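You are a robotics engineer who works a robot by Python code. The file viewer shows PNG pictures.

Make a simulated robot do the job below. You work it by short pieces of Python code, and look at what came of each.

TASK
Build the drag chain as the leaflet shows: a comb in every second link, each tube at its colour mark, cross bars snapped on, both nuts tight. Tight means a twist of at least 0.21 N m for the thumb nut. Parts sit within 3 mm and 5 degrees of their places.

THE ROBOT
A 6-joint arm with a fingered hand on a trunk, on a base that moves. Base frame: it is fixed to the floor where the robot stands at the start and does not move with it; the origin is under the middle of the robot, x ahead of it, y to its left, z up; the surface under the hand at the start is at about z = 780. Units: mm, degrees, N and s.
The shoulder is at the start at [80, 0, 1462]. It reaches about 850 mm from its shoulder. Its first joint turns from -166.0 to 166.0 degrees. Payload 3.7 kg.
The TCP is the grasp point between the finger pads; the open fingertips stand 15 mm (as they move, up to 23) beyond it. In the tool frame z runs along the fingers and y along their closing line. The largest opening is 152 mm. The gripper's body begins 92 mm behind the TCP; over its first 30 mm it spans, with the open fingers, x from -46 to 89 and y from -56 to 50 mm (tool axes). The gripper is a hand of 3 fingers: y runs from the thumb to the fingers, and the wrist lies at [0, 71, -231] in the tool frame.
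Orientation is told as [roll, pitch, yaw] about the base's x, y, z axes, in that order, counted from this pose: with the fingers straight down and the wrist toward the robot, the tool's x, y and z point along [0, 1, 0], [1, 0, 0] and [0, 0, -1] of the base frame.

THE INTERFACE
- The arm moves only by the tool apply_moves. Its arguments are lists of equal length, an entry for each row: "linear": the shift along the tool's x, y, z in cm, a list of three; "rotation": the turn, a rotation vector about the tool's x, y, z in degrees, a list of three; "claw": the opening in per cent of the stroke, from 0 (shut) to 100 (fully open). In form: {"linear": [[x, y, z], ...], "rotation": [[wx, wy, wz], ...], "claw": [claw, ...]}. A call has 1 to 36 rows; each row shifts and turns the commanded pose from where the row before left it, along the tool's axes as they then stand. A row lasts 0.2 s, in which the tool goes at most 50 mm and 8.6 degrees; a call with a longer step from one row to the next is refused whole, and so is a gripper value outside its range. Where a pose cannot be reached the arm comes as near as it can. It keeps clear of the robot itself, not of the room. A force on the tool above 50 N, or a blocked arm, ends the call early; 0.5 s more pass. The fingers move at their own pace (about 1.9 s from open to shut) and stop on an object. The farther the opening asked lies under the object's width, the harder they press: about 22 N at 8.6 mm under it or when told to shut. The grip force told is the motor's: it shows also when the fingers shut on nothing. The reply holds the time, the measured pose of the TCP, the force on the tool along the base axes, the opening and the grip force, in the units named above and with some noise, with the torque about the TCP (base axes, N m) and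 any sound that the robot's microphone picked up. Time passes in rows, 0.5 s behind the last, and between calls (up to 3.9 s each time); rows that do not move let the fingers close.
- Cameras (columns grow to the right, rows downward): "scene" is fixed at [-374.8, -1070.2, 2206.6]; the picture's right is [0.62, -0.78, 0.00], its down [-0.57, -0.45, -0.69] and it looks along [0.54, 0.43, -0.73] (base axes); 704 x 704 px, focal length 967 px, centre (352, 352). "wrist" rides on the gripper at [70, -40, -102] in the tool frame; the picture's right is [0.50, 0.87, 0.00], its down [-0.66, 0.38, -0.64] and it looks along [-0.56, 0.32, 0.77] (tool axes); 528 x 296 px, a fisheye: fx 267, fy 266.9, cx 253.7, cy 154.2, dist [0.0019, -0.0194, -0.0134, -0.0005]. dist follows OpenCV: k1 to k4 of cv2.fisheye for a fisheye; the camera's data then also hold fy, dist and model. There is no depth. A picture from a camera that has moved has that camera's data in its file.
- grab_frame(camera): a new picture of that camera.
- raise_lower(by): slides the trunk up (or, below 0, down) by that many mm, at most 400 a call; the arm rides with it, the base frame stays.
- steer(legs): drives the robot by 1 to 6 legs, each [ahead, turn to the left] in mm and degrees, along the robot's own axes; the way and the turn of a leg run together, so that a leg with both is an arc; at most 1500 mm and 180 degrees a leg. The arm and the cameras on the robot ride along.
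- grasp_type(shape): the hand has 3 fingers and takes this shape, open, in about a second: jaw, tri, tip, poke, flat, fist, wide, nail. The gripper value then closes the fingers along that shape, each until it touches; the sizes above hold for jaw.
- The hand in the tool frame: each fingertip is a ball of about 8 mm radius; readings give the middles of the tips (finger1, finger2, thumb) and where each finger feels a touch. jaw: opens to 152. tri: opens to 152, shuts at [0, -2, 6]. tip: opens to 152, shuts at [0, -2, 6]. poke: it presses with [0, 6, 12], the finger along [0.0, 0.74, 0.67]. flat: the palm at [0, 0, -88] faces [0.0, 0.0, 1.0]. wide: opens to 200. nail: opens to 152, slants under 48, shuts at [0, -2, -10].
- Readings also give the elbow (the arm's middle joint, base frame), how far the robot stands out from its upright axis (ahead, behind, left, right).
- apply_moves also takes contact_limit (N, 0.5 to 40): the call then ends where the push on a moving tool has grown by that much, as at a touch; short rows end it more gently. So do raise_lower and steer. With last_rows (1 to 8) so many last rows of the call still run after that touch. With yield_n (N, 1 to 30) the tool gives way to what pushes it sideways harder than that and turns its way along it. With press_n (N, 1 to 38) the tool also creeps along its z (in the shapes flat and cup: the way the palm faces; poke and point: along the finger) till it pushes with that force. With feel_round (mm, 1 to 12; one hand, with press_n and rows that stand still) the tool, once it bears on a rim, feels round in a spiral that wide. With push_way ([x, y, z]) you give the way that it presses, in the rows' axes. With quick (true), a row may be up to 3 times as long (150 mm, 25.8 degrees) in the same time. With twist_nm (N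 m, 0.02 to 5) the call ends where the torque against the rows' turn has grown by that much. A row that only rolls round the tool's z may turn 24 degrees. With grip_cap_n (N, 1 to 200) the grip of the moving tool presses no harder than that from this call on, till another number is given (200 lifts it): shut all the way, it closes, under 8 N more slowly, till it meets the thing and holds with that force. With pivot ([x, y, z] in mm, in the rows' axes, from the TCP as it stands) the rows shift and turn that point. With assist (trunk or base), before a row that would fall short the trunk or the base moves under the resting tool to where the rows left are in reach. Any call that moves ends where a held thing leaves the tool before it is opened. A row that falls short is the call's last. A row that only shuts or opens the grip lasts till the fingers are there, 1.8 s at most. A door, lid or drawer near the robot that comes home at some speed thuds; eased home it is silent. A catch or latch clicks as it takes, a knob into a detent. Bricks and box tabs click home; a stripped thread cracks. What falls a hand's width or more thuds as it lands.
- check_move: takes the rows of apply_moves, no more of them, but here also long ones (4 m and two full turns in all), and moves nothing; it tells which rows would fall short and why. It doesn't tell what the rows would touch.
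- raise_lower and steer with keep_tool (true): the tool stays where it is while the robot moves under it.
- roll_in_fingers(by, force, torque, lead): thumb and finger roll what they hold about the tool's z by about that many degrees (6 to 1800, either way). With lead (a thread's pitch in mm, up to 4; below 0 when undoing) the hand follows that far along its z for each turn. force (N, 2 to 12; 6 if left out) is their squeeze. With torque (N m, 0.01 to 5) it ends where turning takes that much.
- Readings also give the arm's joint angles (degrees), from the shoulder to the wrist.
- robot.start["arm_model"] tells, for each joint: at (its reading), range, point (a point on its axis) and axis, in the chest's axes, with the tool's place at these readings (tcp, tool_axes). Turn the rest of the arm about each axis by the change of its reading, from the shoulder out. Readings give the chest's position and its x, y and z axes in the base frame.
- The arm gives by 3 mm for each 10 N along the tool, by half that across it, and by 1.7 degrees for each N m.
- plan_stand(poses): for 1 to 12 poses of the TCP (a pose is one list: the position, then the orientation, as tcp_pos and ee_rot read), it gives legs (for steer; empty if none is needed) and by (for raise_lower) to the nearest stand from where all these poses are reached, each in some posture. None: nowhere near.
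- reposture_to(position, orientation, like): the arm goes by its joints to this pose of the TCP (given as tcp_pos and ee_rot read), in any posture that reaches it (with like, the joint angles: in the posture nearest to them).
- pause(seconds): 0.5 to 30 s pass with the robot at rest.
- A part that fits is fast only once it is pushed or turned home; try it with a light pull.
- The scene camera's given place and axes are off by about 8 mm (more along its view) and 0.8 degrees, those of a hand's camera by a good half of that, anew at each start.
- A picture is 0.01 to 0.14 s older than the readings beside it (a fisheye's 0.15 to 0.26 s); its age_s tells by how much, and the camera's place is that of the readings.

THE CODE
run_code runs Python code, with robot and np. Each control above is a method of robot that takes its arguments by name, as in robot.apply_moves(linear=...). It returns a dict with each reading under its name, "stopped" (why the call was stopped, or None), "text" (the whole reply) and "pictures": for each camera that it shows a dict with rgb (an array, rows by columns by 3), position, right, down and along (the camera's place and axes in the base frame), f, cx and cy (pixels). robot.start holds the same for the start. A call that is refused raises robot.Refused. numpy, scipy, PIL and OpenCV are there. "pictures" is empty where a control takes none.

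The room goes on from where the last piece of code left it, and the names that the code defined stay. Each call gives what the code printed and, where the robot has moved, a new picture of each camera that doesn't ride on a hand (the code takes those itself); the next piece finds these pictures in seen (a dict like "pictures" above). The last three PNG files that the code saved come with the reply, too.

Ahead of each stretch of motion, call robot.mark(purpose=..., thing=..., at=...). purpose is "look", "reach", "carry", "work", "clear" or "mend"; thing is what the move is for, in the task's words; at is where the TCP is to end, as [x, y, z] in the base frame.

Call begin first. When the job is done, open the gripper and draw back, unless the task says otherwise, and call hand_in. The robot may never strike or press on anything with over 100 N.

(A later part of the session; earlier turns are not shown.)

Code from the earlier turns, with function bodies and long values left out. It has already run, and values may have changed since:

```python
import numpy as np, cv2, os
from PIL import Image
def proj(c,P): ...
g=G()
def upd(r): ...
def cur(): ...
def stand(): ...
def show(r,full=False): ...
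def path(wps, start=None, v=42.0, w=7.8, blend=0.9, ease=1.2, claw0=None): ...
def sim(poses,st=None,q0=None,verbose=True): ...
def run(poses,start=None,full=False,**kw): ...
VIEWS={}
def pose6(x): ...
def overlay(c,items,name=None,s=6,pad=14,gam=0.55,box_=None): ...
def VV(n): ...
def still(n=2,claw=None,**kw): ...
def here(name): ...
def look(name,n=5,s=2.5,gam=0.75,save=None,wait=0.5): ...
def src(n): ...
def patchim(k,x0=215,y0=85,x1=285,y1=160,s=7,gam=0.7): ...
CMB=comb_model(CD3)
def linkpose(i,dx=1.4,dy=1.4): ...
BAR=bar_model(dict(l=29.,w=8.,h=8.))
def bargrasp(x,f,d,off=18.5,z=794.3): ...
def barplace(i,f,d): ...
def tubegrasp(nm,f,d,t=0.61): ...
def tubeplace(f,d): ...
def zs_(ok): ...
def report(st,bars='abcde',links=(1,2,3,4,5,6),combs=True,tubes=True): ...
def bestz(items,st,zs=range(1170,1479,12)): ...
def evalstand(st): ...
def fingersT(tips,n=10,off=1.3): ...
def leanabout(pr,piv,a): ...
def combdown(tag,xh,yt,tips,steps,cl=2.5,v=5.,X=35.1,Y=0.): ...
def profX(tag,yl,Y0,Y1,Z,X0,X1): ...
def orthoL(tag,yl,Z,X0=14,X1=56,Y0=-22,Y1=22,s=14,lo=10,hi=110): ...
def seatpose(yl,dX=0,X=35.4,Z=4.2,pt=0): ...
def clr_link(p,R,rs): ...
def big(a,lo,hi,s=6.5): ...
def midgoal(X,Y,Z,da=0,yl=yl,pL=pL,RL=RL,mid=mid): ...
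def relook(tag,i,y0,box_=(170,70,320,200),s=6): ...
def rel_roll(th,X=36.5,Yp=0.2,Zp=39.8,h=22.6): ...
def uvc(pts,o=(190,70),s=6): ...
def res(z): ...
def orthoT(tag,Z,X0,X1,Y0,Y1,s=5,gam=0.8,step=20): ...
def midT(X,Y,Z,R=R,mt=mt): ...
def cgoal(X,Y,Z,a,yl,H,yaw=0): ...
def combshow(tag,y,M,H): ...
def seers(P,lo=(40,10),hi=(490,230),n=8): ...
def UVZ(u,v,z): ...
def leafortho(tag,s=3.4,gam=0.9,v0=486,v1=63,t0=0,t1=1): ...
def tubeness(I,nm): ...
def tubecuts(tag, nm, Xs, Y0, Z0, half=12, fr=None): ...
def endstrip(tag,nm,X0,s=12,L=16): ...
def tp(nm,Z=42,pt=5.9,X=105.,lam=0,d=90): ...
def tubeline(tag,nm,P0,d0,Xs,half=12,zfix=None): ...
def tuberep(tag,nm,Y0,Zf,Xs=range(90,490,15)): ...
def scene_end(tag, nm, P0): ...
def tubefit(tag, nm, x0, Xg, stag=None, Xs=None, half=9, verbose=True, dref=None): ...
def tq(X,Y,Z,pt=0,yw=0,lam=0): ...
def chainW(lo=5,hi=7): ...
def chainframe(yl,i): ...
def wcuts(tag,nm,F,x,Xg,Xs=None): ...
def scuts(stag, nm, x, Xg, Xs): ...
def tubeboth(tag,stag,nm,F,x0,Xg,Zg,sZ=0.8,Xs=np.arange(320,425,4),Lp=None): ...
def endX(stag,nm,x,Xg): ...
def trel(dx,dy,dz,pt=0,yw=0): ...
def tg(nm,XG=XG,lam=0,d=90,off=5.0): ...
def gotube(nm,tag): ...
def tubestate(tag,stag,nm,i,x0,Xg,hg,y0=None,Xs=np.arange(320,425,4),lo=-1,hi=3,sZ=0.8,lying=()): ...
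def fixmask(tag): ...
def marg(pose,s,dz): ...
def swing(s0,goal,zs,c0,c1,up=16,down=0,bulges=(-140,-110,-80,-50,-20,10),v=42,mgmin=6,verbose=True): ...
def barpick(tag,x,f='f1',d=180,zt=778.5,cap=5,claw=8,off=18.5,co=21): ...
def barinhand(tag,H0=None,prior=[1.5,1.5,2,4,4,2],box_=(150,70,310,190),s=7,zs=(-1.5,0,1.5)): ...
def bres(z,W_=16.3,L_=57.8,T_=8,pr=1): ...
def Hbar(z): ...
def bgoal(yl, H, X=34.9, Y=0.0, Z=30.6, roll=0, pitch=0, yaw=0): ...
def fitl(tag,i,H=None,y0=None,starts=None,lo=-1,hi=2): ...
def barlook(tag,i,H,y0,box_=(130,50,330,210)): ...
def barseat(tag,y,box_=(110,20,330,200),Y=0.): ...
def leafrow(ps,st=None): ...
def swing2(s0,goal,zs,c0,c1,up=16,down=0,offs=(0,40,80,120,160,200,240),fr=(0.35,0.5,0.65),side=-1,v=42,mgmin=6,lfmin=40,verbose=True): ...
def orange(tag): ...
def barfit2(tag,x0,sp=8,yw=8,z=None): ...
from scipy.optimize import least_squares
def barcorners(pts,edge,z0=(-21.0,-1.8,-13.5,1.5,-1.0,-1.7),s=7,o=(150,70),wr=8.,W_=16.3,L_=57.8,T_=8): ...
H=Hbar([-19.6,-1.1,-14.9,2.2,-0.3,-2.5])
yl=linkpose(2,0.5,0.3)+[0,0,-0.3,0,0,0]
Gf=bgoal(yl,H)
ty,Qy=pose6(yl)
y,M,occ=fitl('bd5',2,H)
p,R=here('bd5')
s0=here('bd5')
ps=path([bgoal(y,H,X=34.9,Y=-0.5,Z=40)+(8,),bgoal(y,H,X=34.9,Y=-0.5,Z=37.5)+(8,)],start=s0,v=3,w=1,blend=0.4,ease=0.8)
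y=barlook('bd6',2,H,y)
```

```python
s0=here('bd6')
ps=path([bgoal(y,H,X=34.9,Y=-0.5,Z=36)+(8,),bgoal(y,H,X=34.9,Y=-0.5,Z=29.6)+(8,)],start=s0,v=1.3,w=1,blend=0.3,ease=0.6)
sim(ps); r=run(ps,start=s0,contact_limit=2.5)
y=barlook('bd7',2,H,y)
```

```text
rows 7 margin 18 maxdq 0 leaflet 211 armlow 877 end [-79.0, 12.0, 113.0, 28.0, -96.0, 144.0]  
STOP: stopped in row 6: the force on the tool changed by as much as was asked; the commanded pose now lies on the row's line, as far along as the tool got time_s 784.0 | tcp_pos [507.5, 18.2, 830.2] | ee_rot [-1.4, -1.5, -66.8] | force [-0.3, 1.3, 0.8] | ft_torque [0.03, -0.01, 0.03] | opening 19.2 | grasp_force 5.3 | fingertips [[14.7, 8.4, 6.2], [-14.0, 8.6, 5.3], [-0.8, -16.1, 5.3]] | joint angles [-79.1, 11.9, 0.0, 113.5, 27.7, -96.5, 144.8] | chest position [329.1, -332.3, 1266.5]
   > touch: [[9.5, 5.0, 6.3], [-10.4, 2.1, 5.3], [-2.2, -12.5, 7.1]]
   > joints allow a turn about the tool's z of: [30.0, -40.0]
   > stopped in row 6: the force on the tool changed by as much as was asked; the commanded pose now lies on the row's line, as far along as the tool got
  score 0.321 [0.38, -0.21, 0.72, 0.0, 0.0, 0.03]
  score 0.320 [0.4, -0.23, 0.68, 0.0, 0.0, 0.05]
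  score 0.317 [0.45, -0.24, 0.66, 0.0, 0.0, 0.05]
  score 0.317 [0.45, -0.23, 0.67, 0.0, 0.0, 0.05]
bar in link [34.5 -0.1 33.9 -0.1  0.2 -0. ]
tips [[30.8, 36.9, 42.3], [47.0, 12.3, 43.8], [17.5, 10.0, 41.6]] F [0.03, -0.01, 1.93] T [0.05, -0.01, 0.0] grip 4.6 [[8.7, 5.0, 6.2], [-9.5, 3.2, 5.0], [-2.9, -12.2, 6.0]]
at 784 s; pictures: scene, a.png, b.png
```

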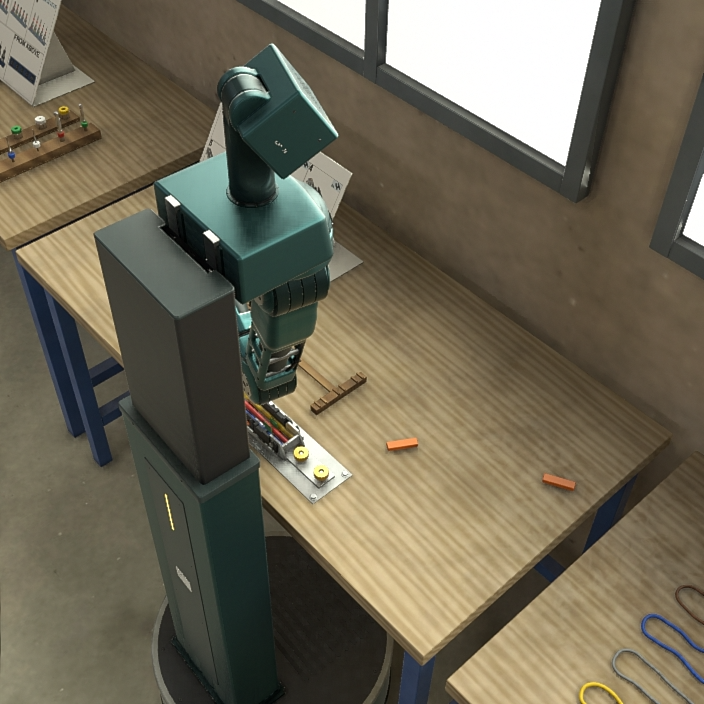

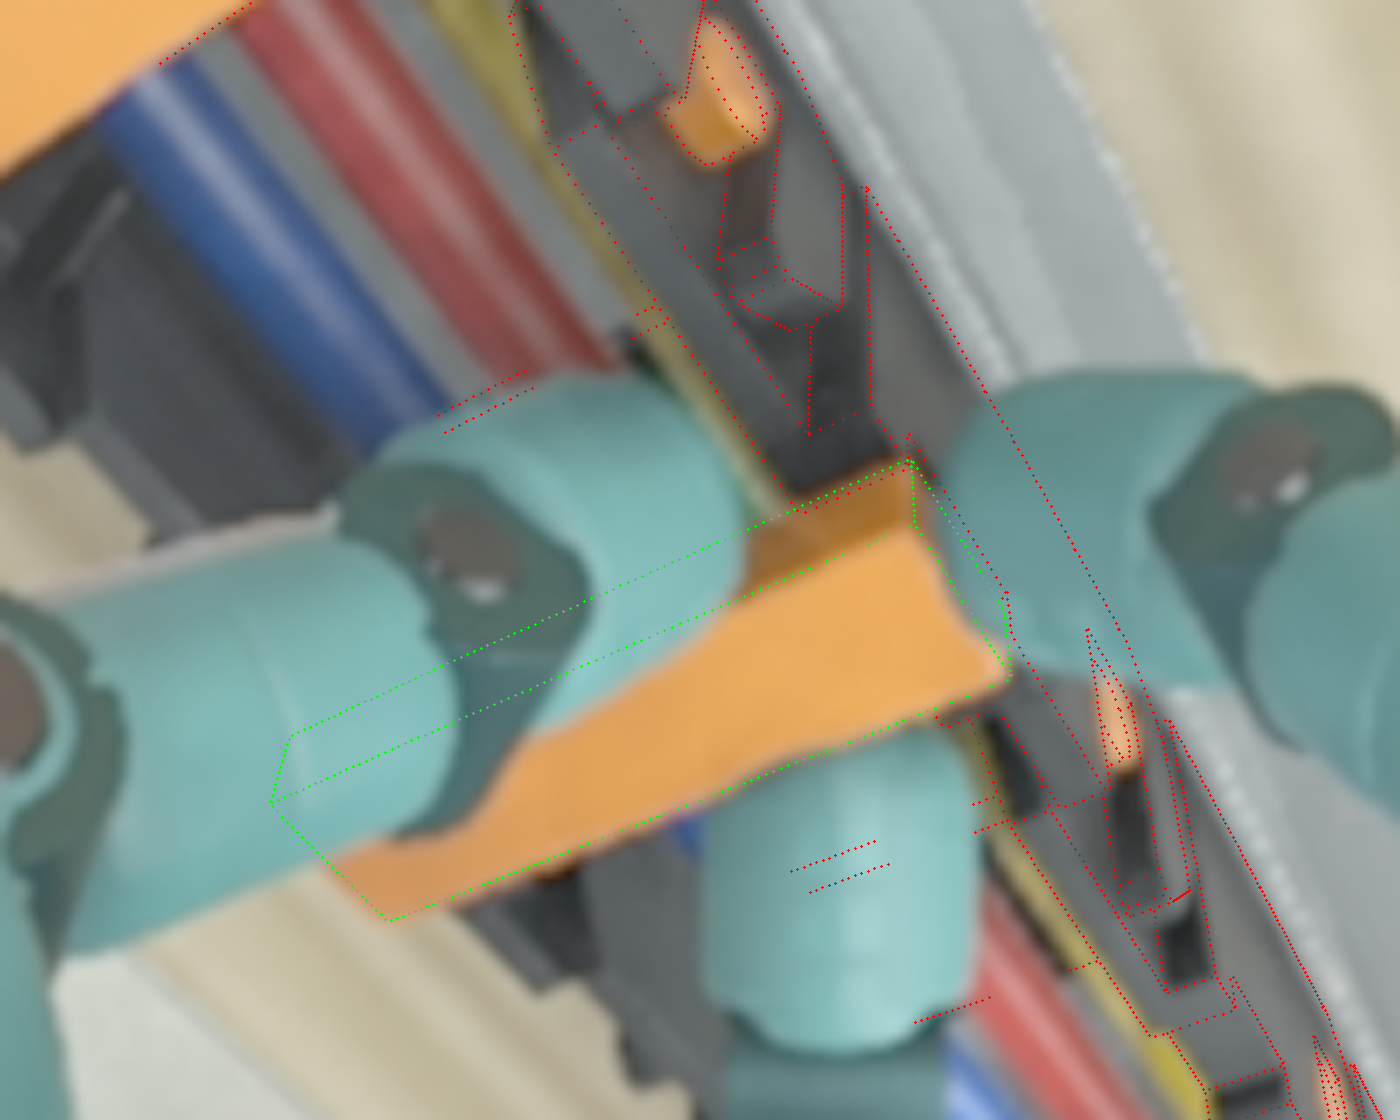

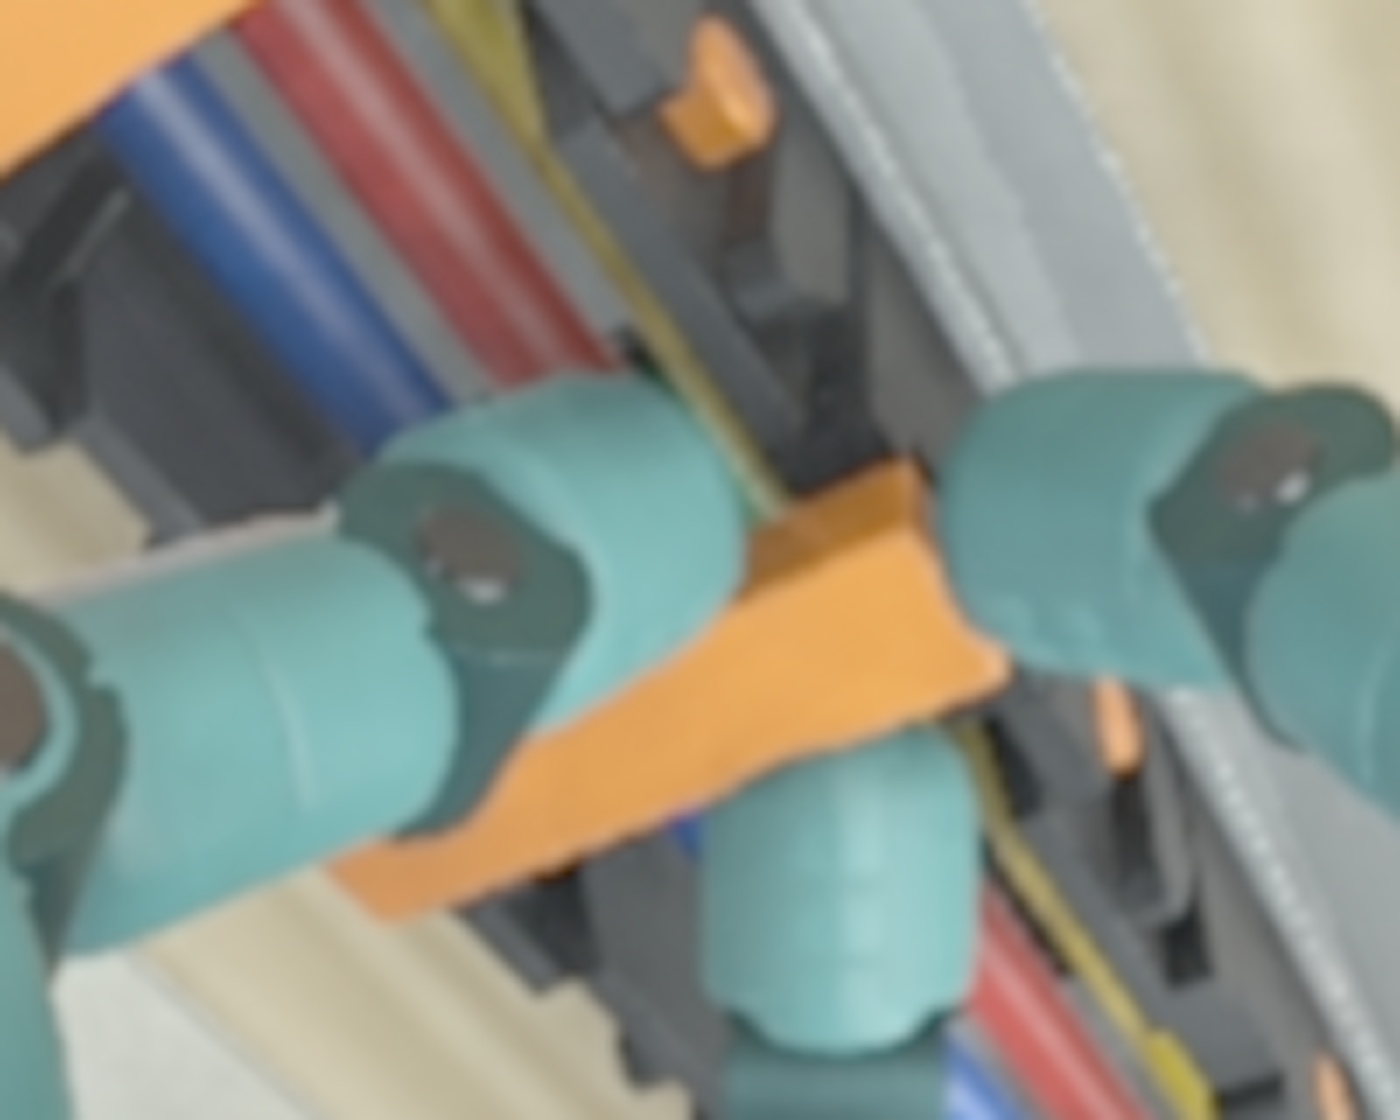

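```python
ks=[k for k in VIEWS if k.startswith('y')]; print(ks,[here(k)[0].round(1).tolist() for k in ks])
ims=[patchim(k,225,95,295,175,7,0.5) for k in ks[-3:]+['bd6','bd7','bc_pull']]
Image.fromarray(np.concatenate([np.concatenate(ims[:3],1),np.concatenate(ims[3:],1)],0)).save('a.png')
```

```text
['y1', 'y2', 'y3', 'y4', 'y5', 'y6'] [[858.1, -711.8, 816.0], [854.9, -712.7, 795.6], [525.4, 88.3, 844.6], [520.9, 88.1, 831.9], [519.0, 84.6, 825.5], [519.9, 86.3, 822.8]]
at 784 s; pictures: a.png
```

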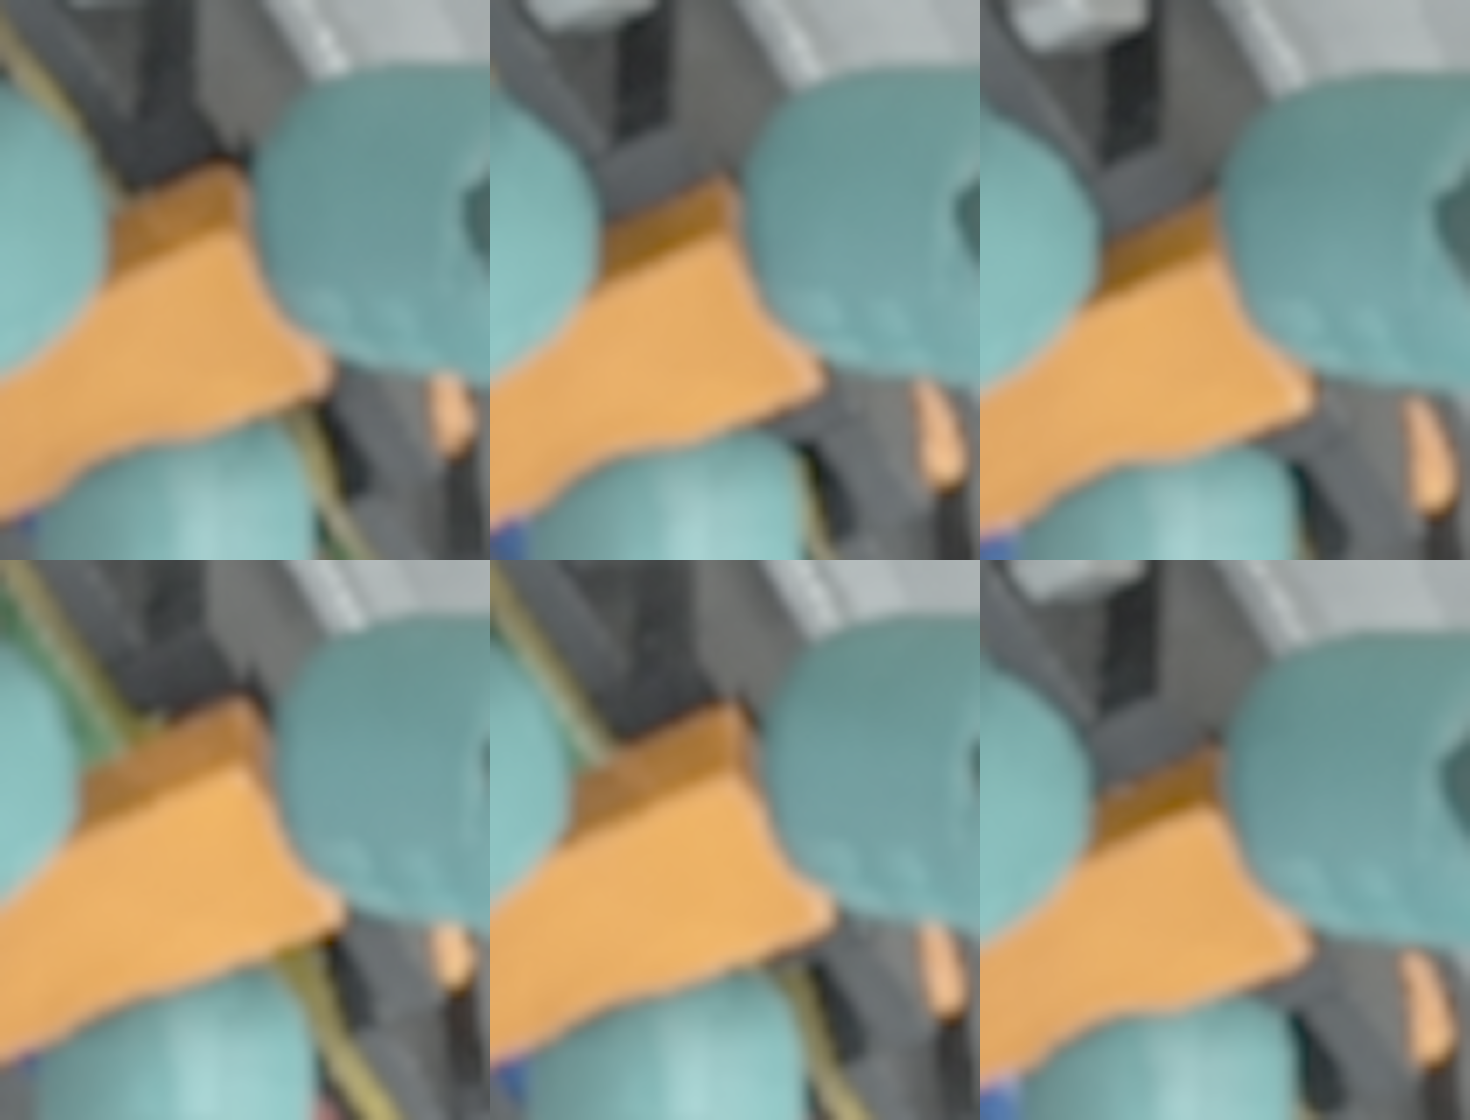

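```python
s0=here('bd7'); p,R=s0; ty,Qy=pose6(y)
ds=[(0.5,0,1.0),(1.3,0,1.0),(1.4,0,0.2),(1.4,0,-1.0),(1.4,0,-2.2),(1.4,0,-3.4),(1.4,0,-4.6),(1.4,0,-5.6)]
ps=[(p+Qy@np.array(d),R,8) for d in ds]
sim(ps); r=run(ps,start=s0,contact_limit=2.8)
y=barlook('bd8',2,H,y)
ims=[patchim(k,225,95,295,175,7,0.5) for k in ['y5','bd7','bd8']]
Image.fromarray(np.concatenate(ims,1)).save('b.png')
```

```text
rows 8 margin 18 maxdq 0 leaflet 211 armlow 877 end [-79.0, 11.0, 113.0, 28.0, -96.0, 144.0]  
STOP: stopped in row 8: the force on the tool changed by as much as was asked; the commanded pose now lies on the row's line, as far along as the tool got time_s 786.9 | tcp_pos [505.8, 17.1, 826.7] | ee_rot [-1.4, -1.6, -66.8] | force [0.3, 0.4, 1.8] | ft_torque [0.03, -0.02, 0.01] | opening 20.0 | grasp_force 5.3 | fingertips [[16.0, 6.8, 5.2], [-12.3, 8.4, 5.1], [0.0, -16.7, 5.0]] | joint angles [-79.1, 11.3, 0.0, 113.3, 27.7, -95.9, 144.4] | chest position [329.2, -332.2, 1266.5]
   > touch: [[9.5, 5.4, 4.6], [-9.8, 2.6, 5.1], [-2.8, -12.6, 5.0]]
   > joints allow a turn about the tool's z of: [30.0, -40.0]
   > stopped in row 8: the force on the tool changed by as much as was asked; the commanded pose now lies on the row's line, as far along as the tool got
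  score 0.317 [-0.15, -0.78, -0.52, 0.0, 0.0, 0.02]
  score 0.317 [-0.16, -0.76, -0.49, 0.0, 0.0, 0.01]
  score 0.314 [-0.16, -0.77, -0.49, 0.0, 0.0, 0.02]
  score 0.311 [-0.1, -0.81, -0.58, 0.0, 0.0, 0.02]
bar in link [36.3 -0.3 29.1 -0.1  0.1 -0. ]
tips [[34.1, 37.0, 39.2], [47.8, 11.8, 39.7], [19.9, 10.3, 38.3]] F [0.17, 0.03, 1.21] T [0.02, 0.03, 0.02] grip 4.1 [[9.6, 5.0, 4.8], [-10.1, 3.0, 5.4], [-3.0, -12.2, 4.9]]
at 787 s; pictures: scene, a.png, b.png
```

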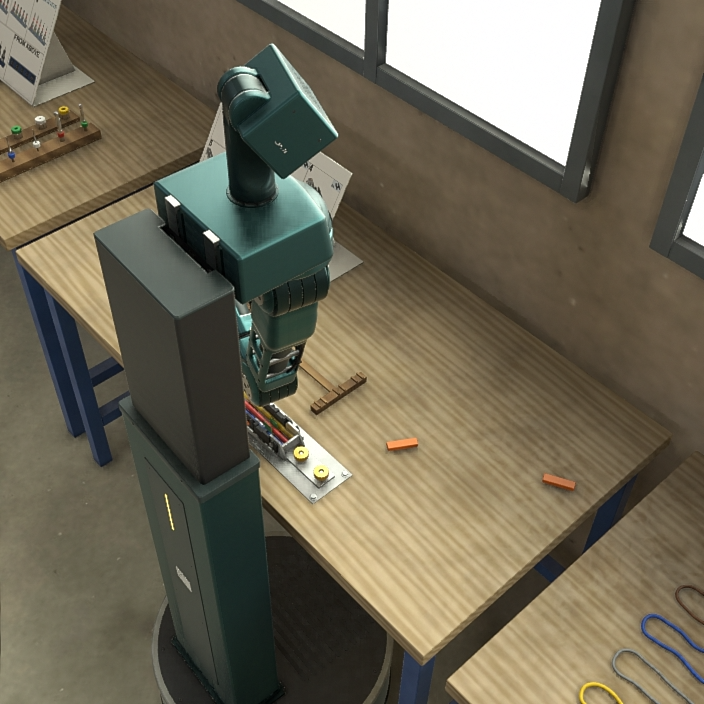

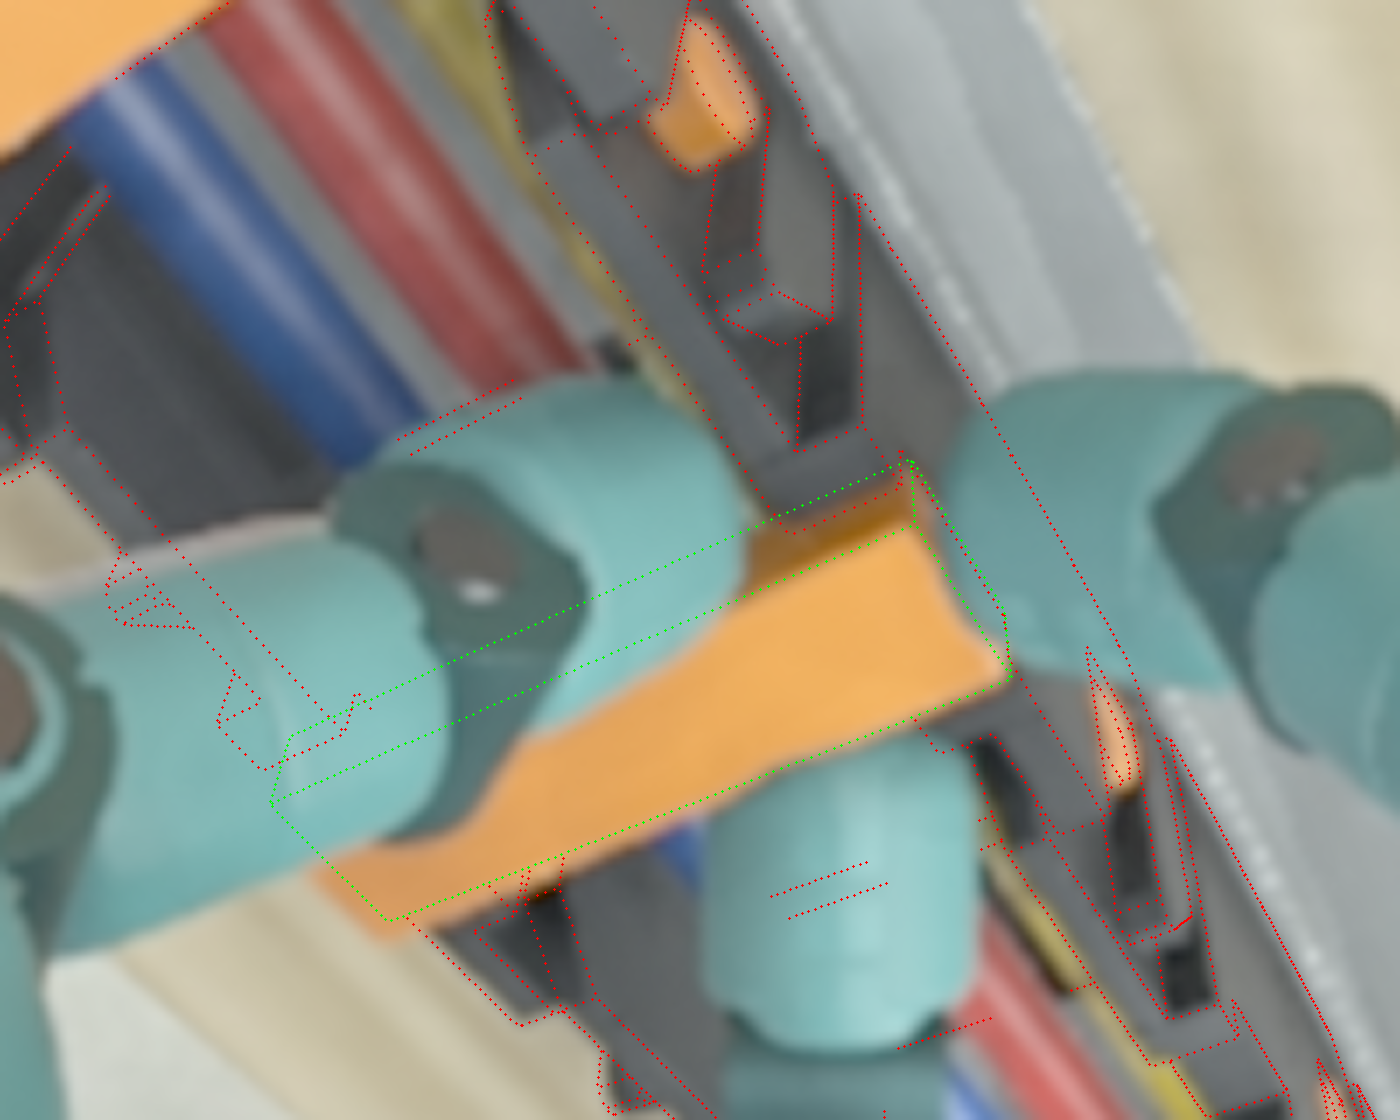

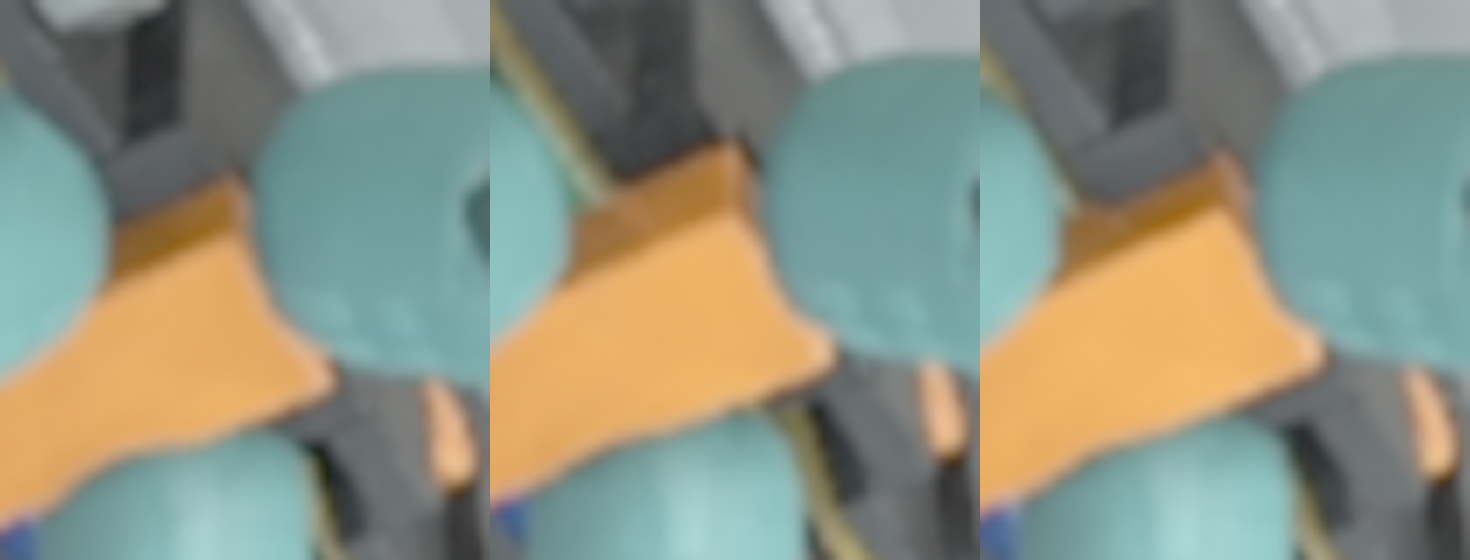

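```python
def barrel(tag,y,pts,edge,o=(130,50),s=7,W_=16.3,L_=57.8,T_=8):
    U=uvc(pts,o=o,s=s); E=uvc([edge],o=o,s=s)[0]; ty,Qy=pose6(y); c=VV(tag)
    def f(z):
        t,Q=pose6([z[0],z[1],z[2],0,z[3],90+z[4]]); Pm=np.array([[L_/2,W_/2,T_],[L_/2,-W_/2,T_],[-L_/2,-W_/2,T_],[-L_/2,0,T_]]); Pl=Pm@Q.T+t; uv=proj(c,Pl@Qy.T+ty)
        a,b=uv[2],uv[3]; n=np.array([-(b-a)[1],(b-a)[0]]); n/=np.linalg.norm(n); f.Pl=Pl
        return np.r_[((uv[:3]-U)/0.4).ravel(),(E-a)@n/0.4,(z[0]-34.9)/1.0,z[4]/1.0,z[1]/2]
    o_=least_squares(f,np.array([34.9,0,30.6,0,0.])); f(o_.x); print(tag,o_.x.round(2),'res',(o_.fun[:7]*0.4).round(1),'corners',f.Pl[:3].round(1).tolist()); return o_.x
barrel('bd8',y,[(905,527),(1005,675),(385,945),],(315,878))
yc,_,_=fitl('bc_pull',1,None)
barrel('bc_pull',yc,[(893,560),(1000,708),(380,947)],(320,888))
```

```text
bd8 [36.2 -1.  30.1  2.4  0.4] res [-0.  -0.7  0.1  0.6 -0.  -0.   0. ] corners [[27.9, 28.1, 36.9], [44.2, 28.2, 36.9], [44.6, -29.5, 39.4]]
  score 0.300 [-0.15, -1.19, 0.81, 0.0, 0.0, -0.25]
  score 0.297 [-0.21, -1.15, 0.86, 0.0, 0.0, -0.25]
  score 0.295 [-0.16, -1.19, 0.81, 0.0, 0.0, -0.25]
  score 0.295 [-0.19, -1.16, 0.84, 0.0, 0.0, -0.25]
bc_pull [35.5 -0.5 30.2 -0.7  0.1] res [ 0.1 -0.8 -0.2  0.8  0.1  0.   0. ] corners [[27.3, 28.3, 38.5], [43.6, 28.3, 38.5], [43.7, -29.5, 37.8]]
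at 787 s; pictures: none, as the robot has not moved
```

```python
def ftavg(n=16):
    F=[];T=[]
    for i in range(n):
        r=robot.grab_frame(camera='wrist'); F.append(r['force']); T.append(r['ft_torque'])
    F=np.array(F,float);T=np.array(T,float); print('t',r['time_s'],'F',F.mean(0).round(2),'+-',(F.std(0)/n**.5).round(2),'T',T.mean(0).round(3),'+-',(T.std(0)/n**.5).round(3))
    Fl=Qy.T@F.mean(0); Tl=Qy.T@T.mean(0); print('link frame F',Fl.round(2),'T',Tl.round(3),'lever Y %.0f X %.0f'%(Tl[0]/Fl[2]*1000,-Tl[1]/Fl[2]*1000))
ty,Qy=pose6(y); ftavg(16); print('TCP in link',(Qy.T@(here('bd8')[0]-ty)).round(1))
```

```text
Traceback (most recent call last):
  File "code380", line 7, in <module>
    ty,Qy=pose6(y); ftavg(16); print('TCP in link',(Qy.T@(here('bd8')[0]-ty)).round(1))
                    ~~~~~^^^^
  File "code380", line 4, in ftavg
    r=robot.grab_frame(camera='wrist'); F.append(r['force']); T.append(r['ft_torque'])
                                                 ~^^^^^^^^^
KeyError: 'force'
at 787 s; pictures: none, as the robot has not moved
```

```python
def ftavg(n=6):
    F=[];T=[]
    for i in range(n):
        r=upd(robot.pause(seconds=0.5)); F.append(r['mean force']); T.append(r['ft_torque'])
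    F=np.array(F,float);T=np.array(T,float); print('t',r['time_s'],'F',F.mean(0).round(2),'+-',(F.std(0)/n**.5).round(2),'T',T.mean(0).round(3),'+-',(T.std(0)/n**.5).round(3))
    Fl=Qy.T@F.mean(0); Tl=Qy.T@T.mean(0); print('link frame F',Fl.round(2),'T',Tl.round(3),'lever Y %.0f X %.0f'%(Tl[0]/Fl[2]*1000,-Tl[1]/Fl[2]*1000))
ty,Qy=pose6(y); ftavg(5); print('TCP in link',(Qy.T@(here('bd8')[0]-ty)).round(1))
```

```text
t 790.0 F [0.1 0.  1.4] +- [0.1 0.1 0.1] T [0. 0. 0.] +- [0. 0. 0.]
link frame F [-0.   0.   1.4] T [-0.  0.  0.] lever Y -15 X -6
TCP in link [33.8 19.3 43.8]
at 790 s; pictures: scene
```

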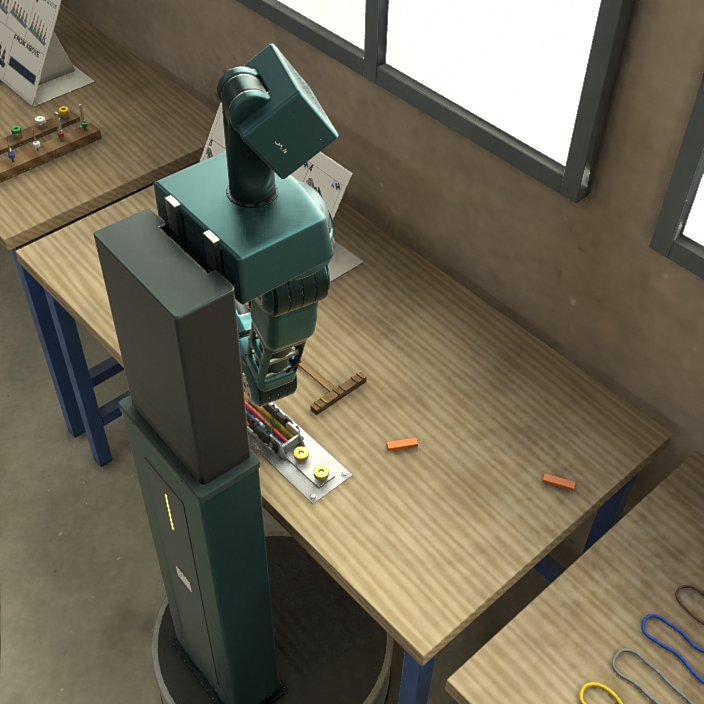

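```python
c=look('bd9',n=8,wait=0)
ims=[patchim(k,160,150,230,210,7,0.5) for k in ['y5','bc_pull','bd9']]
ims2=[patchim(k,160,150,230,210,7,0.5) for k in ['y4','bd6','bd7']]
Image.fromarray(np.concatenate([np.concatenate(ims,1),np.concatenate(ims2,1)],0)).save('b.png')
y5,_,_=fitl('y5',1,None)
Image.fromarray(patchim('y5',130,50,330,210,7,0.55)).save('a.png')
```

```text
score 0.297 [1.64, -1.83, -0.01, 0.0, 0.0, -0.26]
  score 0.296 [1.86, -1.96, -0.22, 0.0, 0.0, -0.24]
  score 0.296 [1.88, -1.98, -0.24, 0.0, 0.0, -0.23]
  score 0.295 [1.78, -1.9, -0.15, 0.0, 0.0, -0.24]
at 790 s; pictures: b.png, a.png
```

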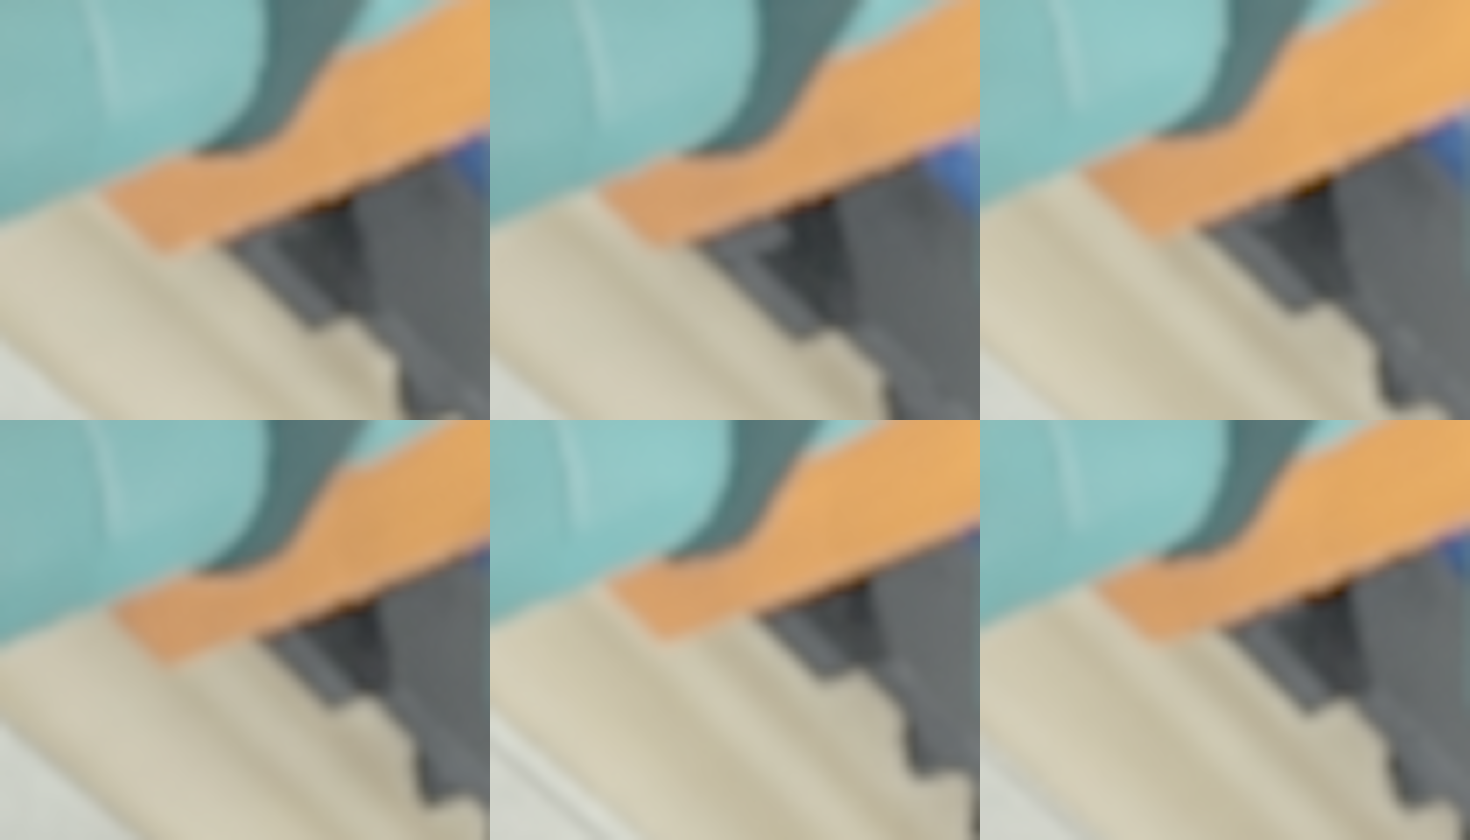

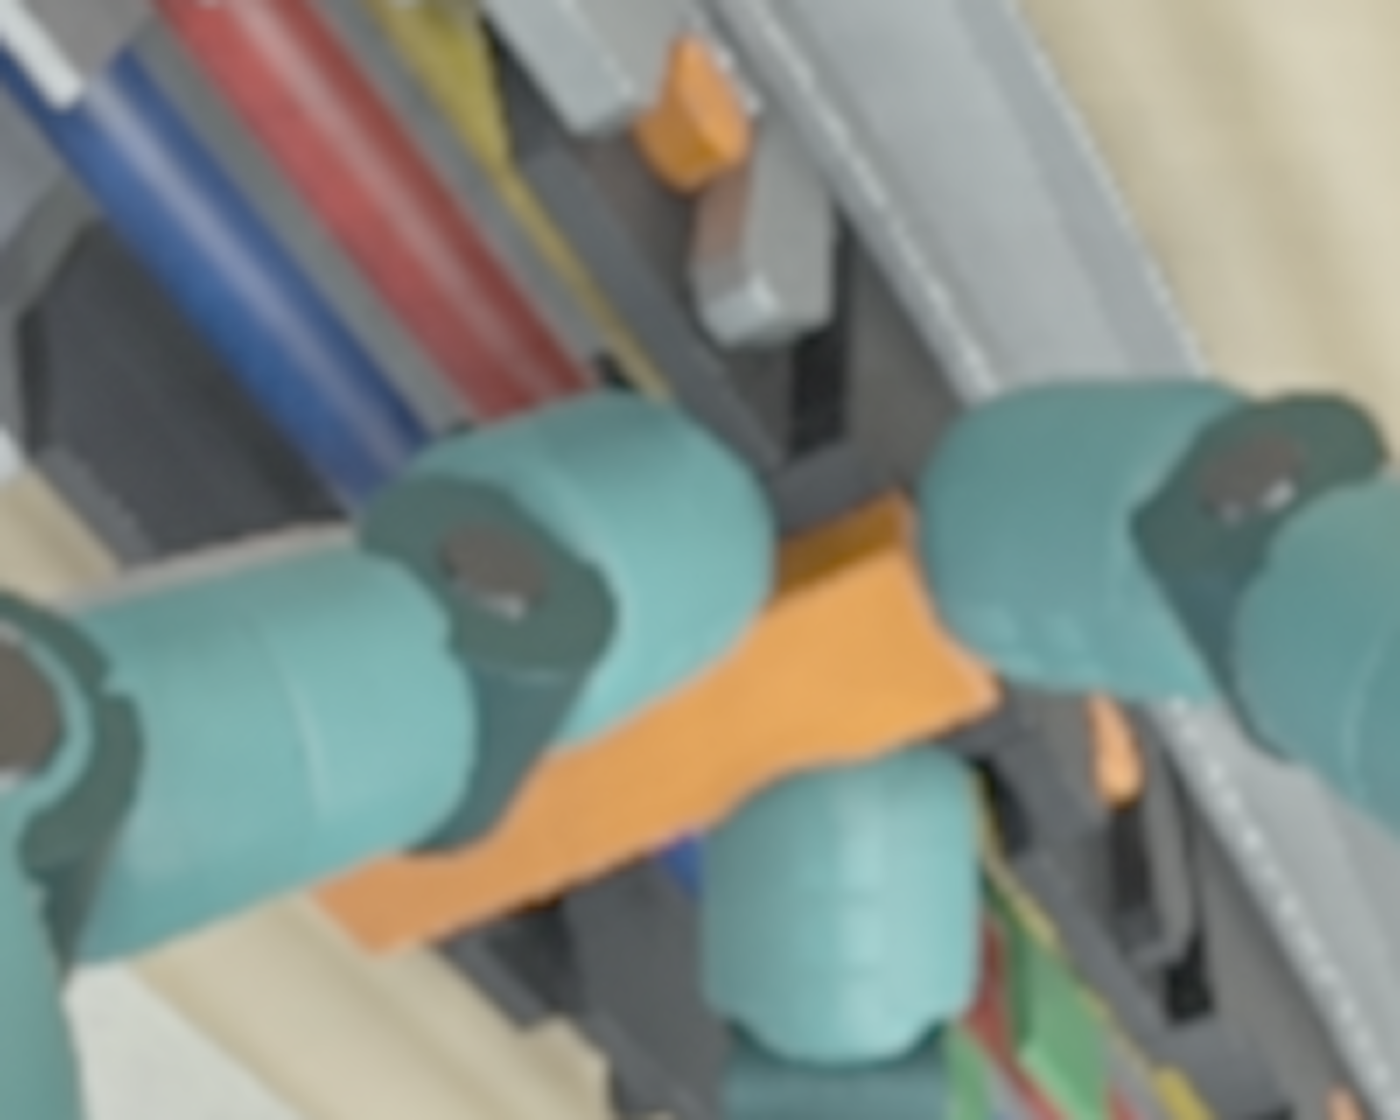

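```python
p,R=cur()
robot.mark(purpose='work',thing='cross bar',at=(p+[0,0,-2]).round(1).tolist())
r=show(still(6,press_n=11,grip_cap_n=8))
y=barlook('bd10',2,None,y)
```

```text
STOP: None time_s 791.7 | tcp_pos [507.2, 18.9, 823.6] | ee_rot [-1.2, -1.7, -66.9] | force [2.0, -0.4, 10.2] | ft_torque [0.01, 0.06, 0.0] | opening 19.8 | grasp_force 8.1 | fingertips [[13.5, 7.9, 5.7], [-13.4, 8.0, 5.5], [0.6, -15.5, 5.3]] | joint angles [-79.3, 11.2, 0.0, 112.9, 27.2, -95.3, 144.2] | chest position [328.2, -333.3, 1265.5]
   > mean force: [0.32, -0.11, 7.83]
   > touch: [[9.3, 5.0, 4.4], [-8.8, 3.2, 5.1], [-3.2, -10.4, 5.3]]
   > joints allow a turn about the tool's z of: [30.0, -40.0]
   > heard: snap
  score 0.301 [1.03, 1.37, 0.45, 0.0, 0.0, -0.01]
  score 0.294 [1.09, 1.37, 0.45, 0.0, 0.0, 0.01]
  score 0.293 [1.03, 1.39, 0.47, 0.0, 0.0, -0.01]
  score 0.293 [1.02, 1.41, 0.61, 0.0, 0.0, 0.01]
tips [[33.4, 35.1, 36.2], [47.9, 12.4, 36.9], [20.6, 11.6, 36.1]] F [1.48, 0.03, 10.28] T [0.02, 0.03, -0.01] grip 8.1 [[9.3, 5.1, 5.0], [-9.8, 2.9, 5.3], [-3.0, -11.2, 4.6]]
at 792 s; pictures: scene, a.png, b.png
```

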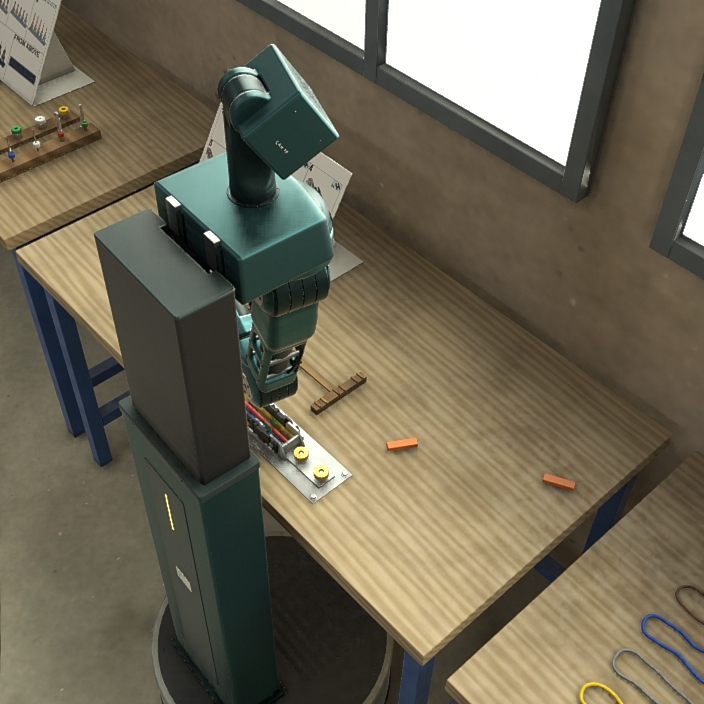

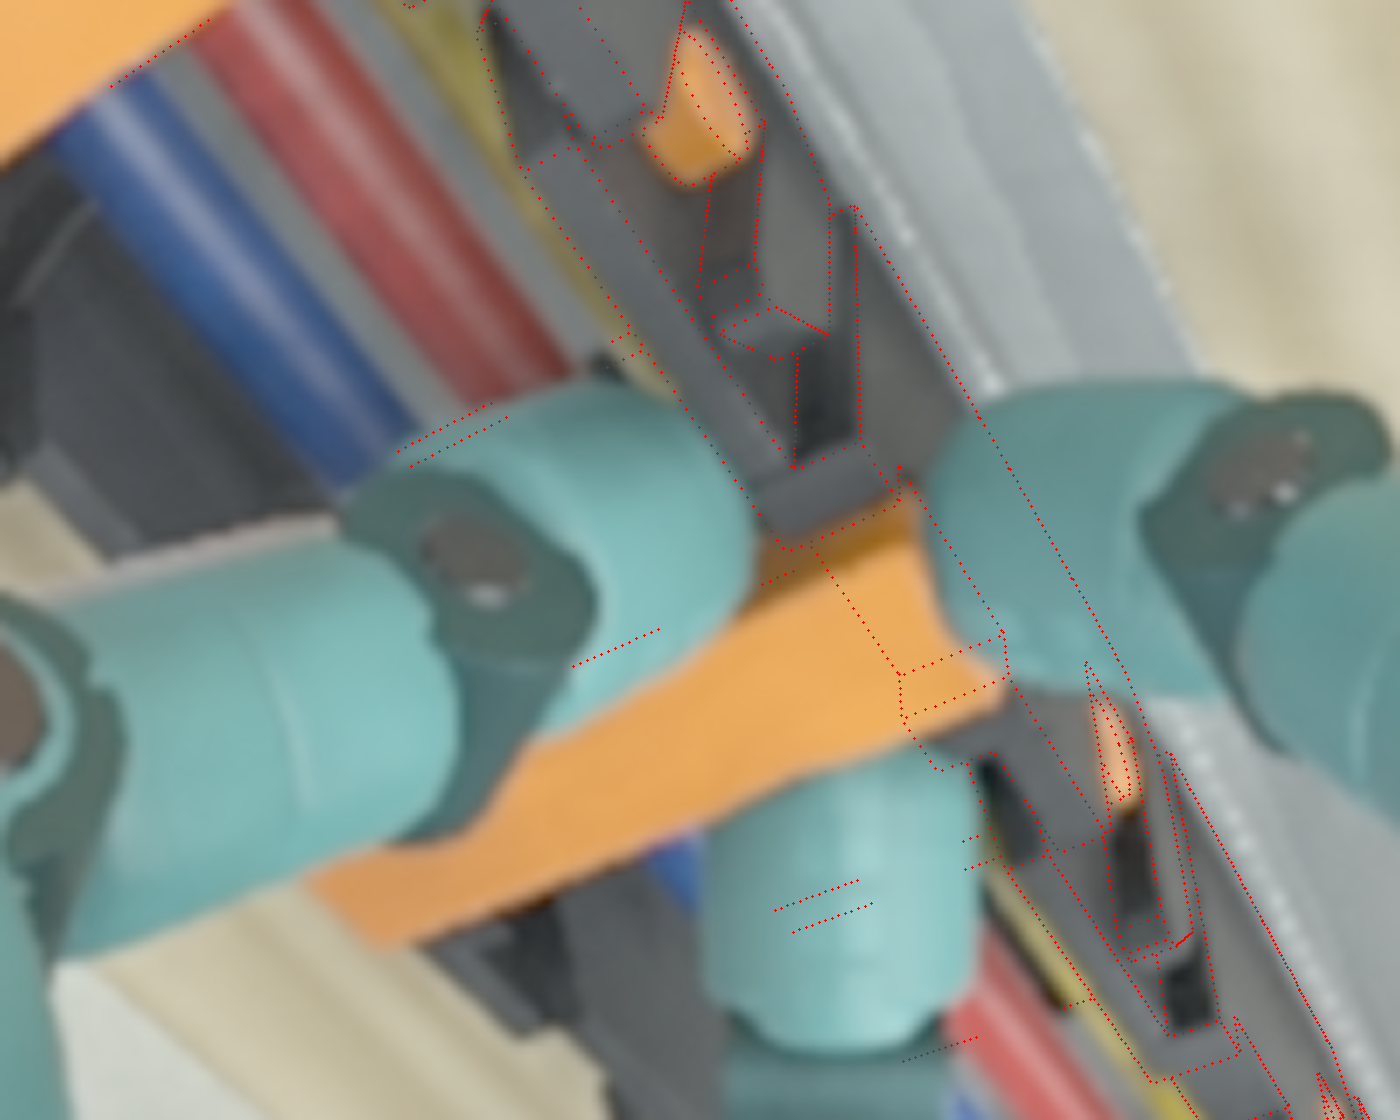

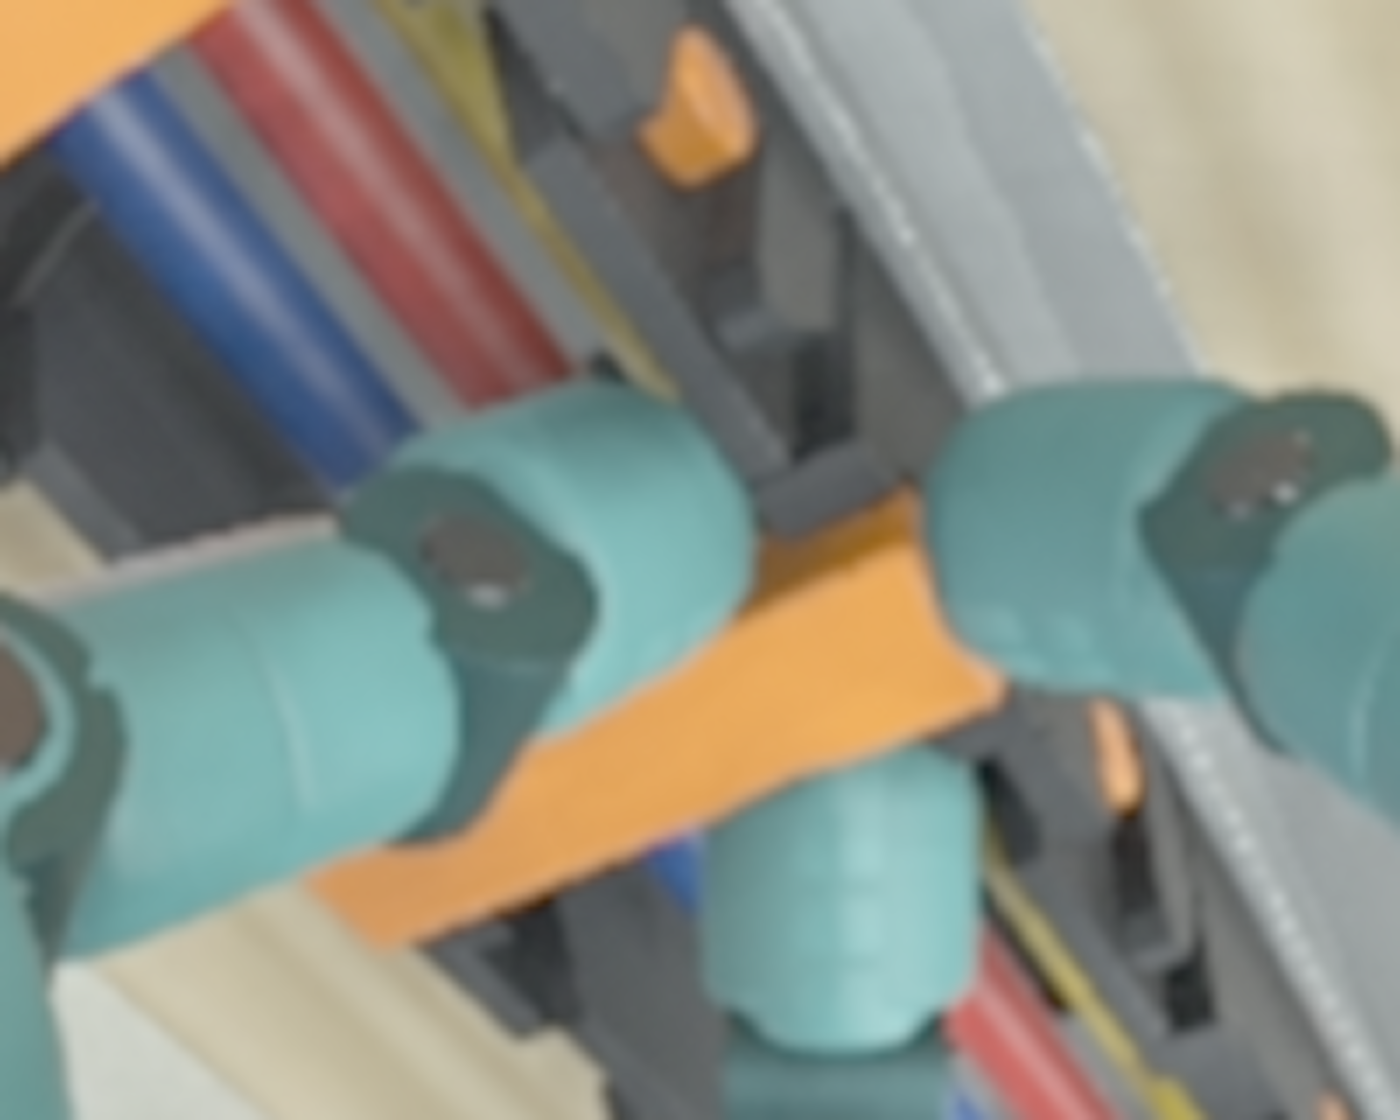

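```python
print(g.last['time_s'], g.claw)
r=show(robot.pause(seconds=0.5))
print(y, stand())
```

```text
792.2 8
STOP: None time_s 792.7 | tcp_pos [507.1, 19.0, 823.7] | ee_rot [-1.2, -1.7, -66.9] | force [0.9, -0.2, 10.7] | ft_torque [0.05, 0.01, -0.03] | opening 19.5 | grasp_force 8.7 | fingertips [[13.5, 7.9, 5.7], [-13.4, 8.0, 5.5], [0.6, -15.5, 5.3]] | joint angles [-79.3, 11.2, 0.0, 112.9, 27.2, -95.3, 144.2] | chest position [328.2, -333.3, 1265.4]
   > mean force: [0.86, -0.2, 9.95]
   > touch: [[8.7, 5.2, 5.3], [-10.2, 3.4, 5.2], [-3.2, -10.8, 4.7]]
[495.1  53.3 782.5   0.    0.  -99.3] (328.2, -333.3, np.float64(-12.081950957659108), 1265.4)
at 793 s; pictures: scene
```

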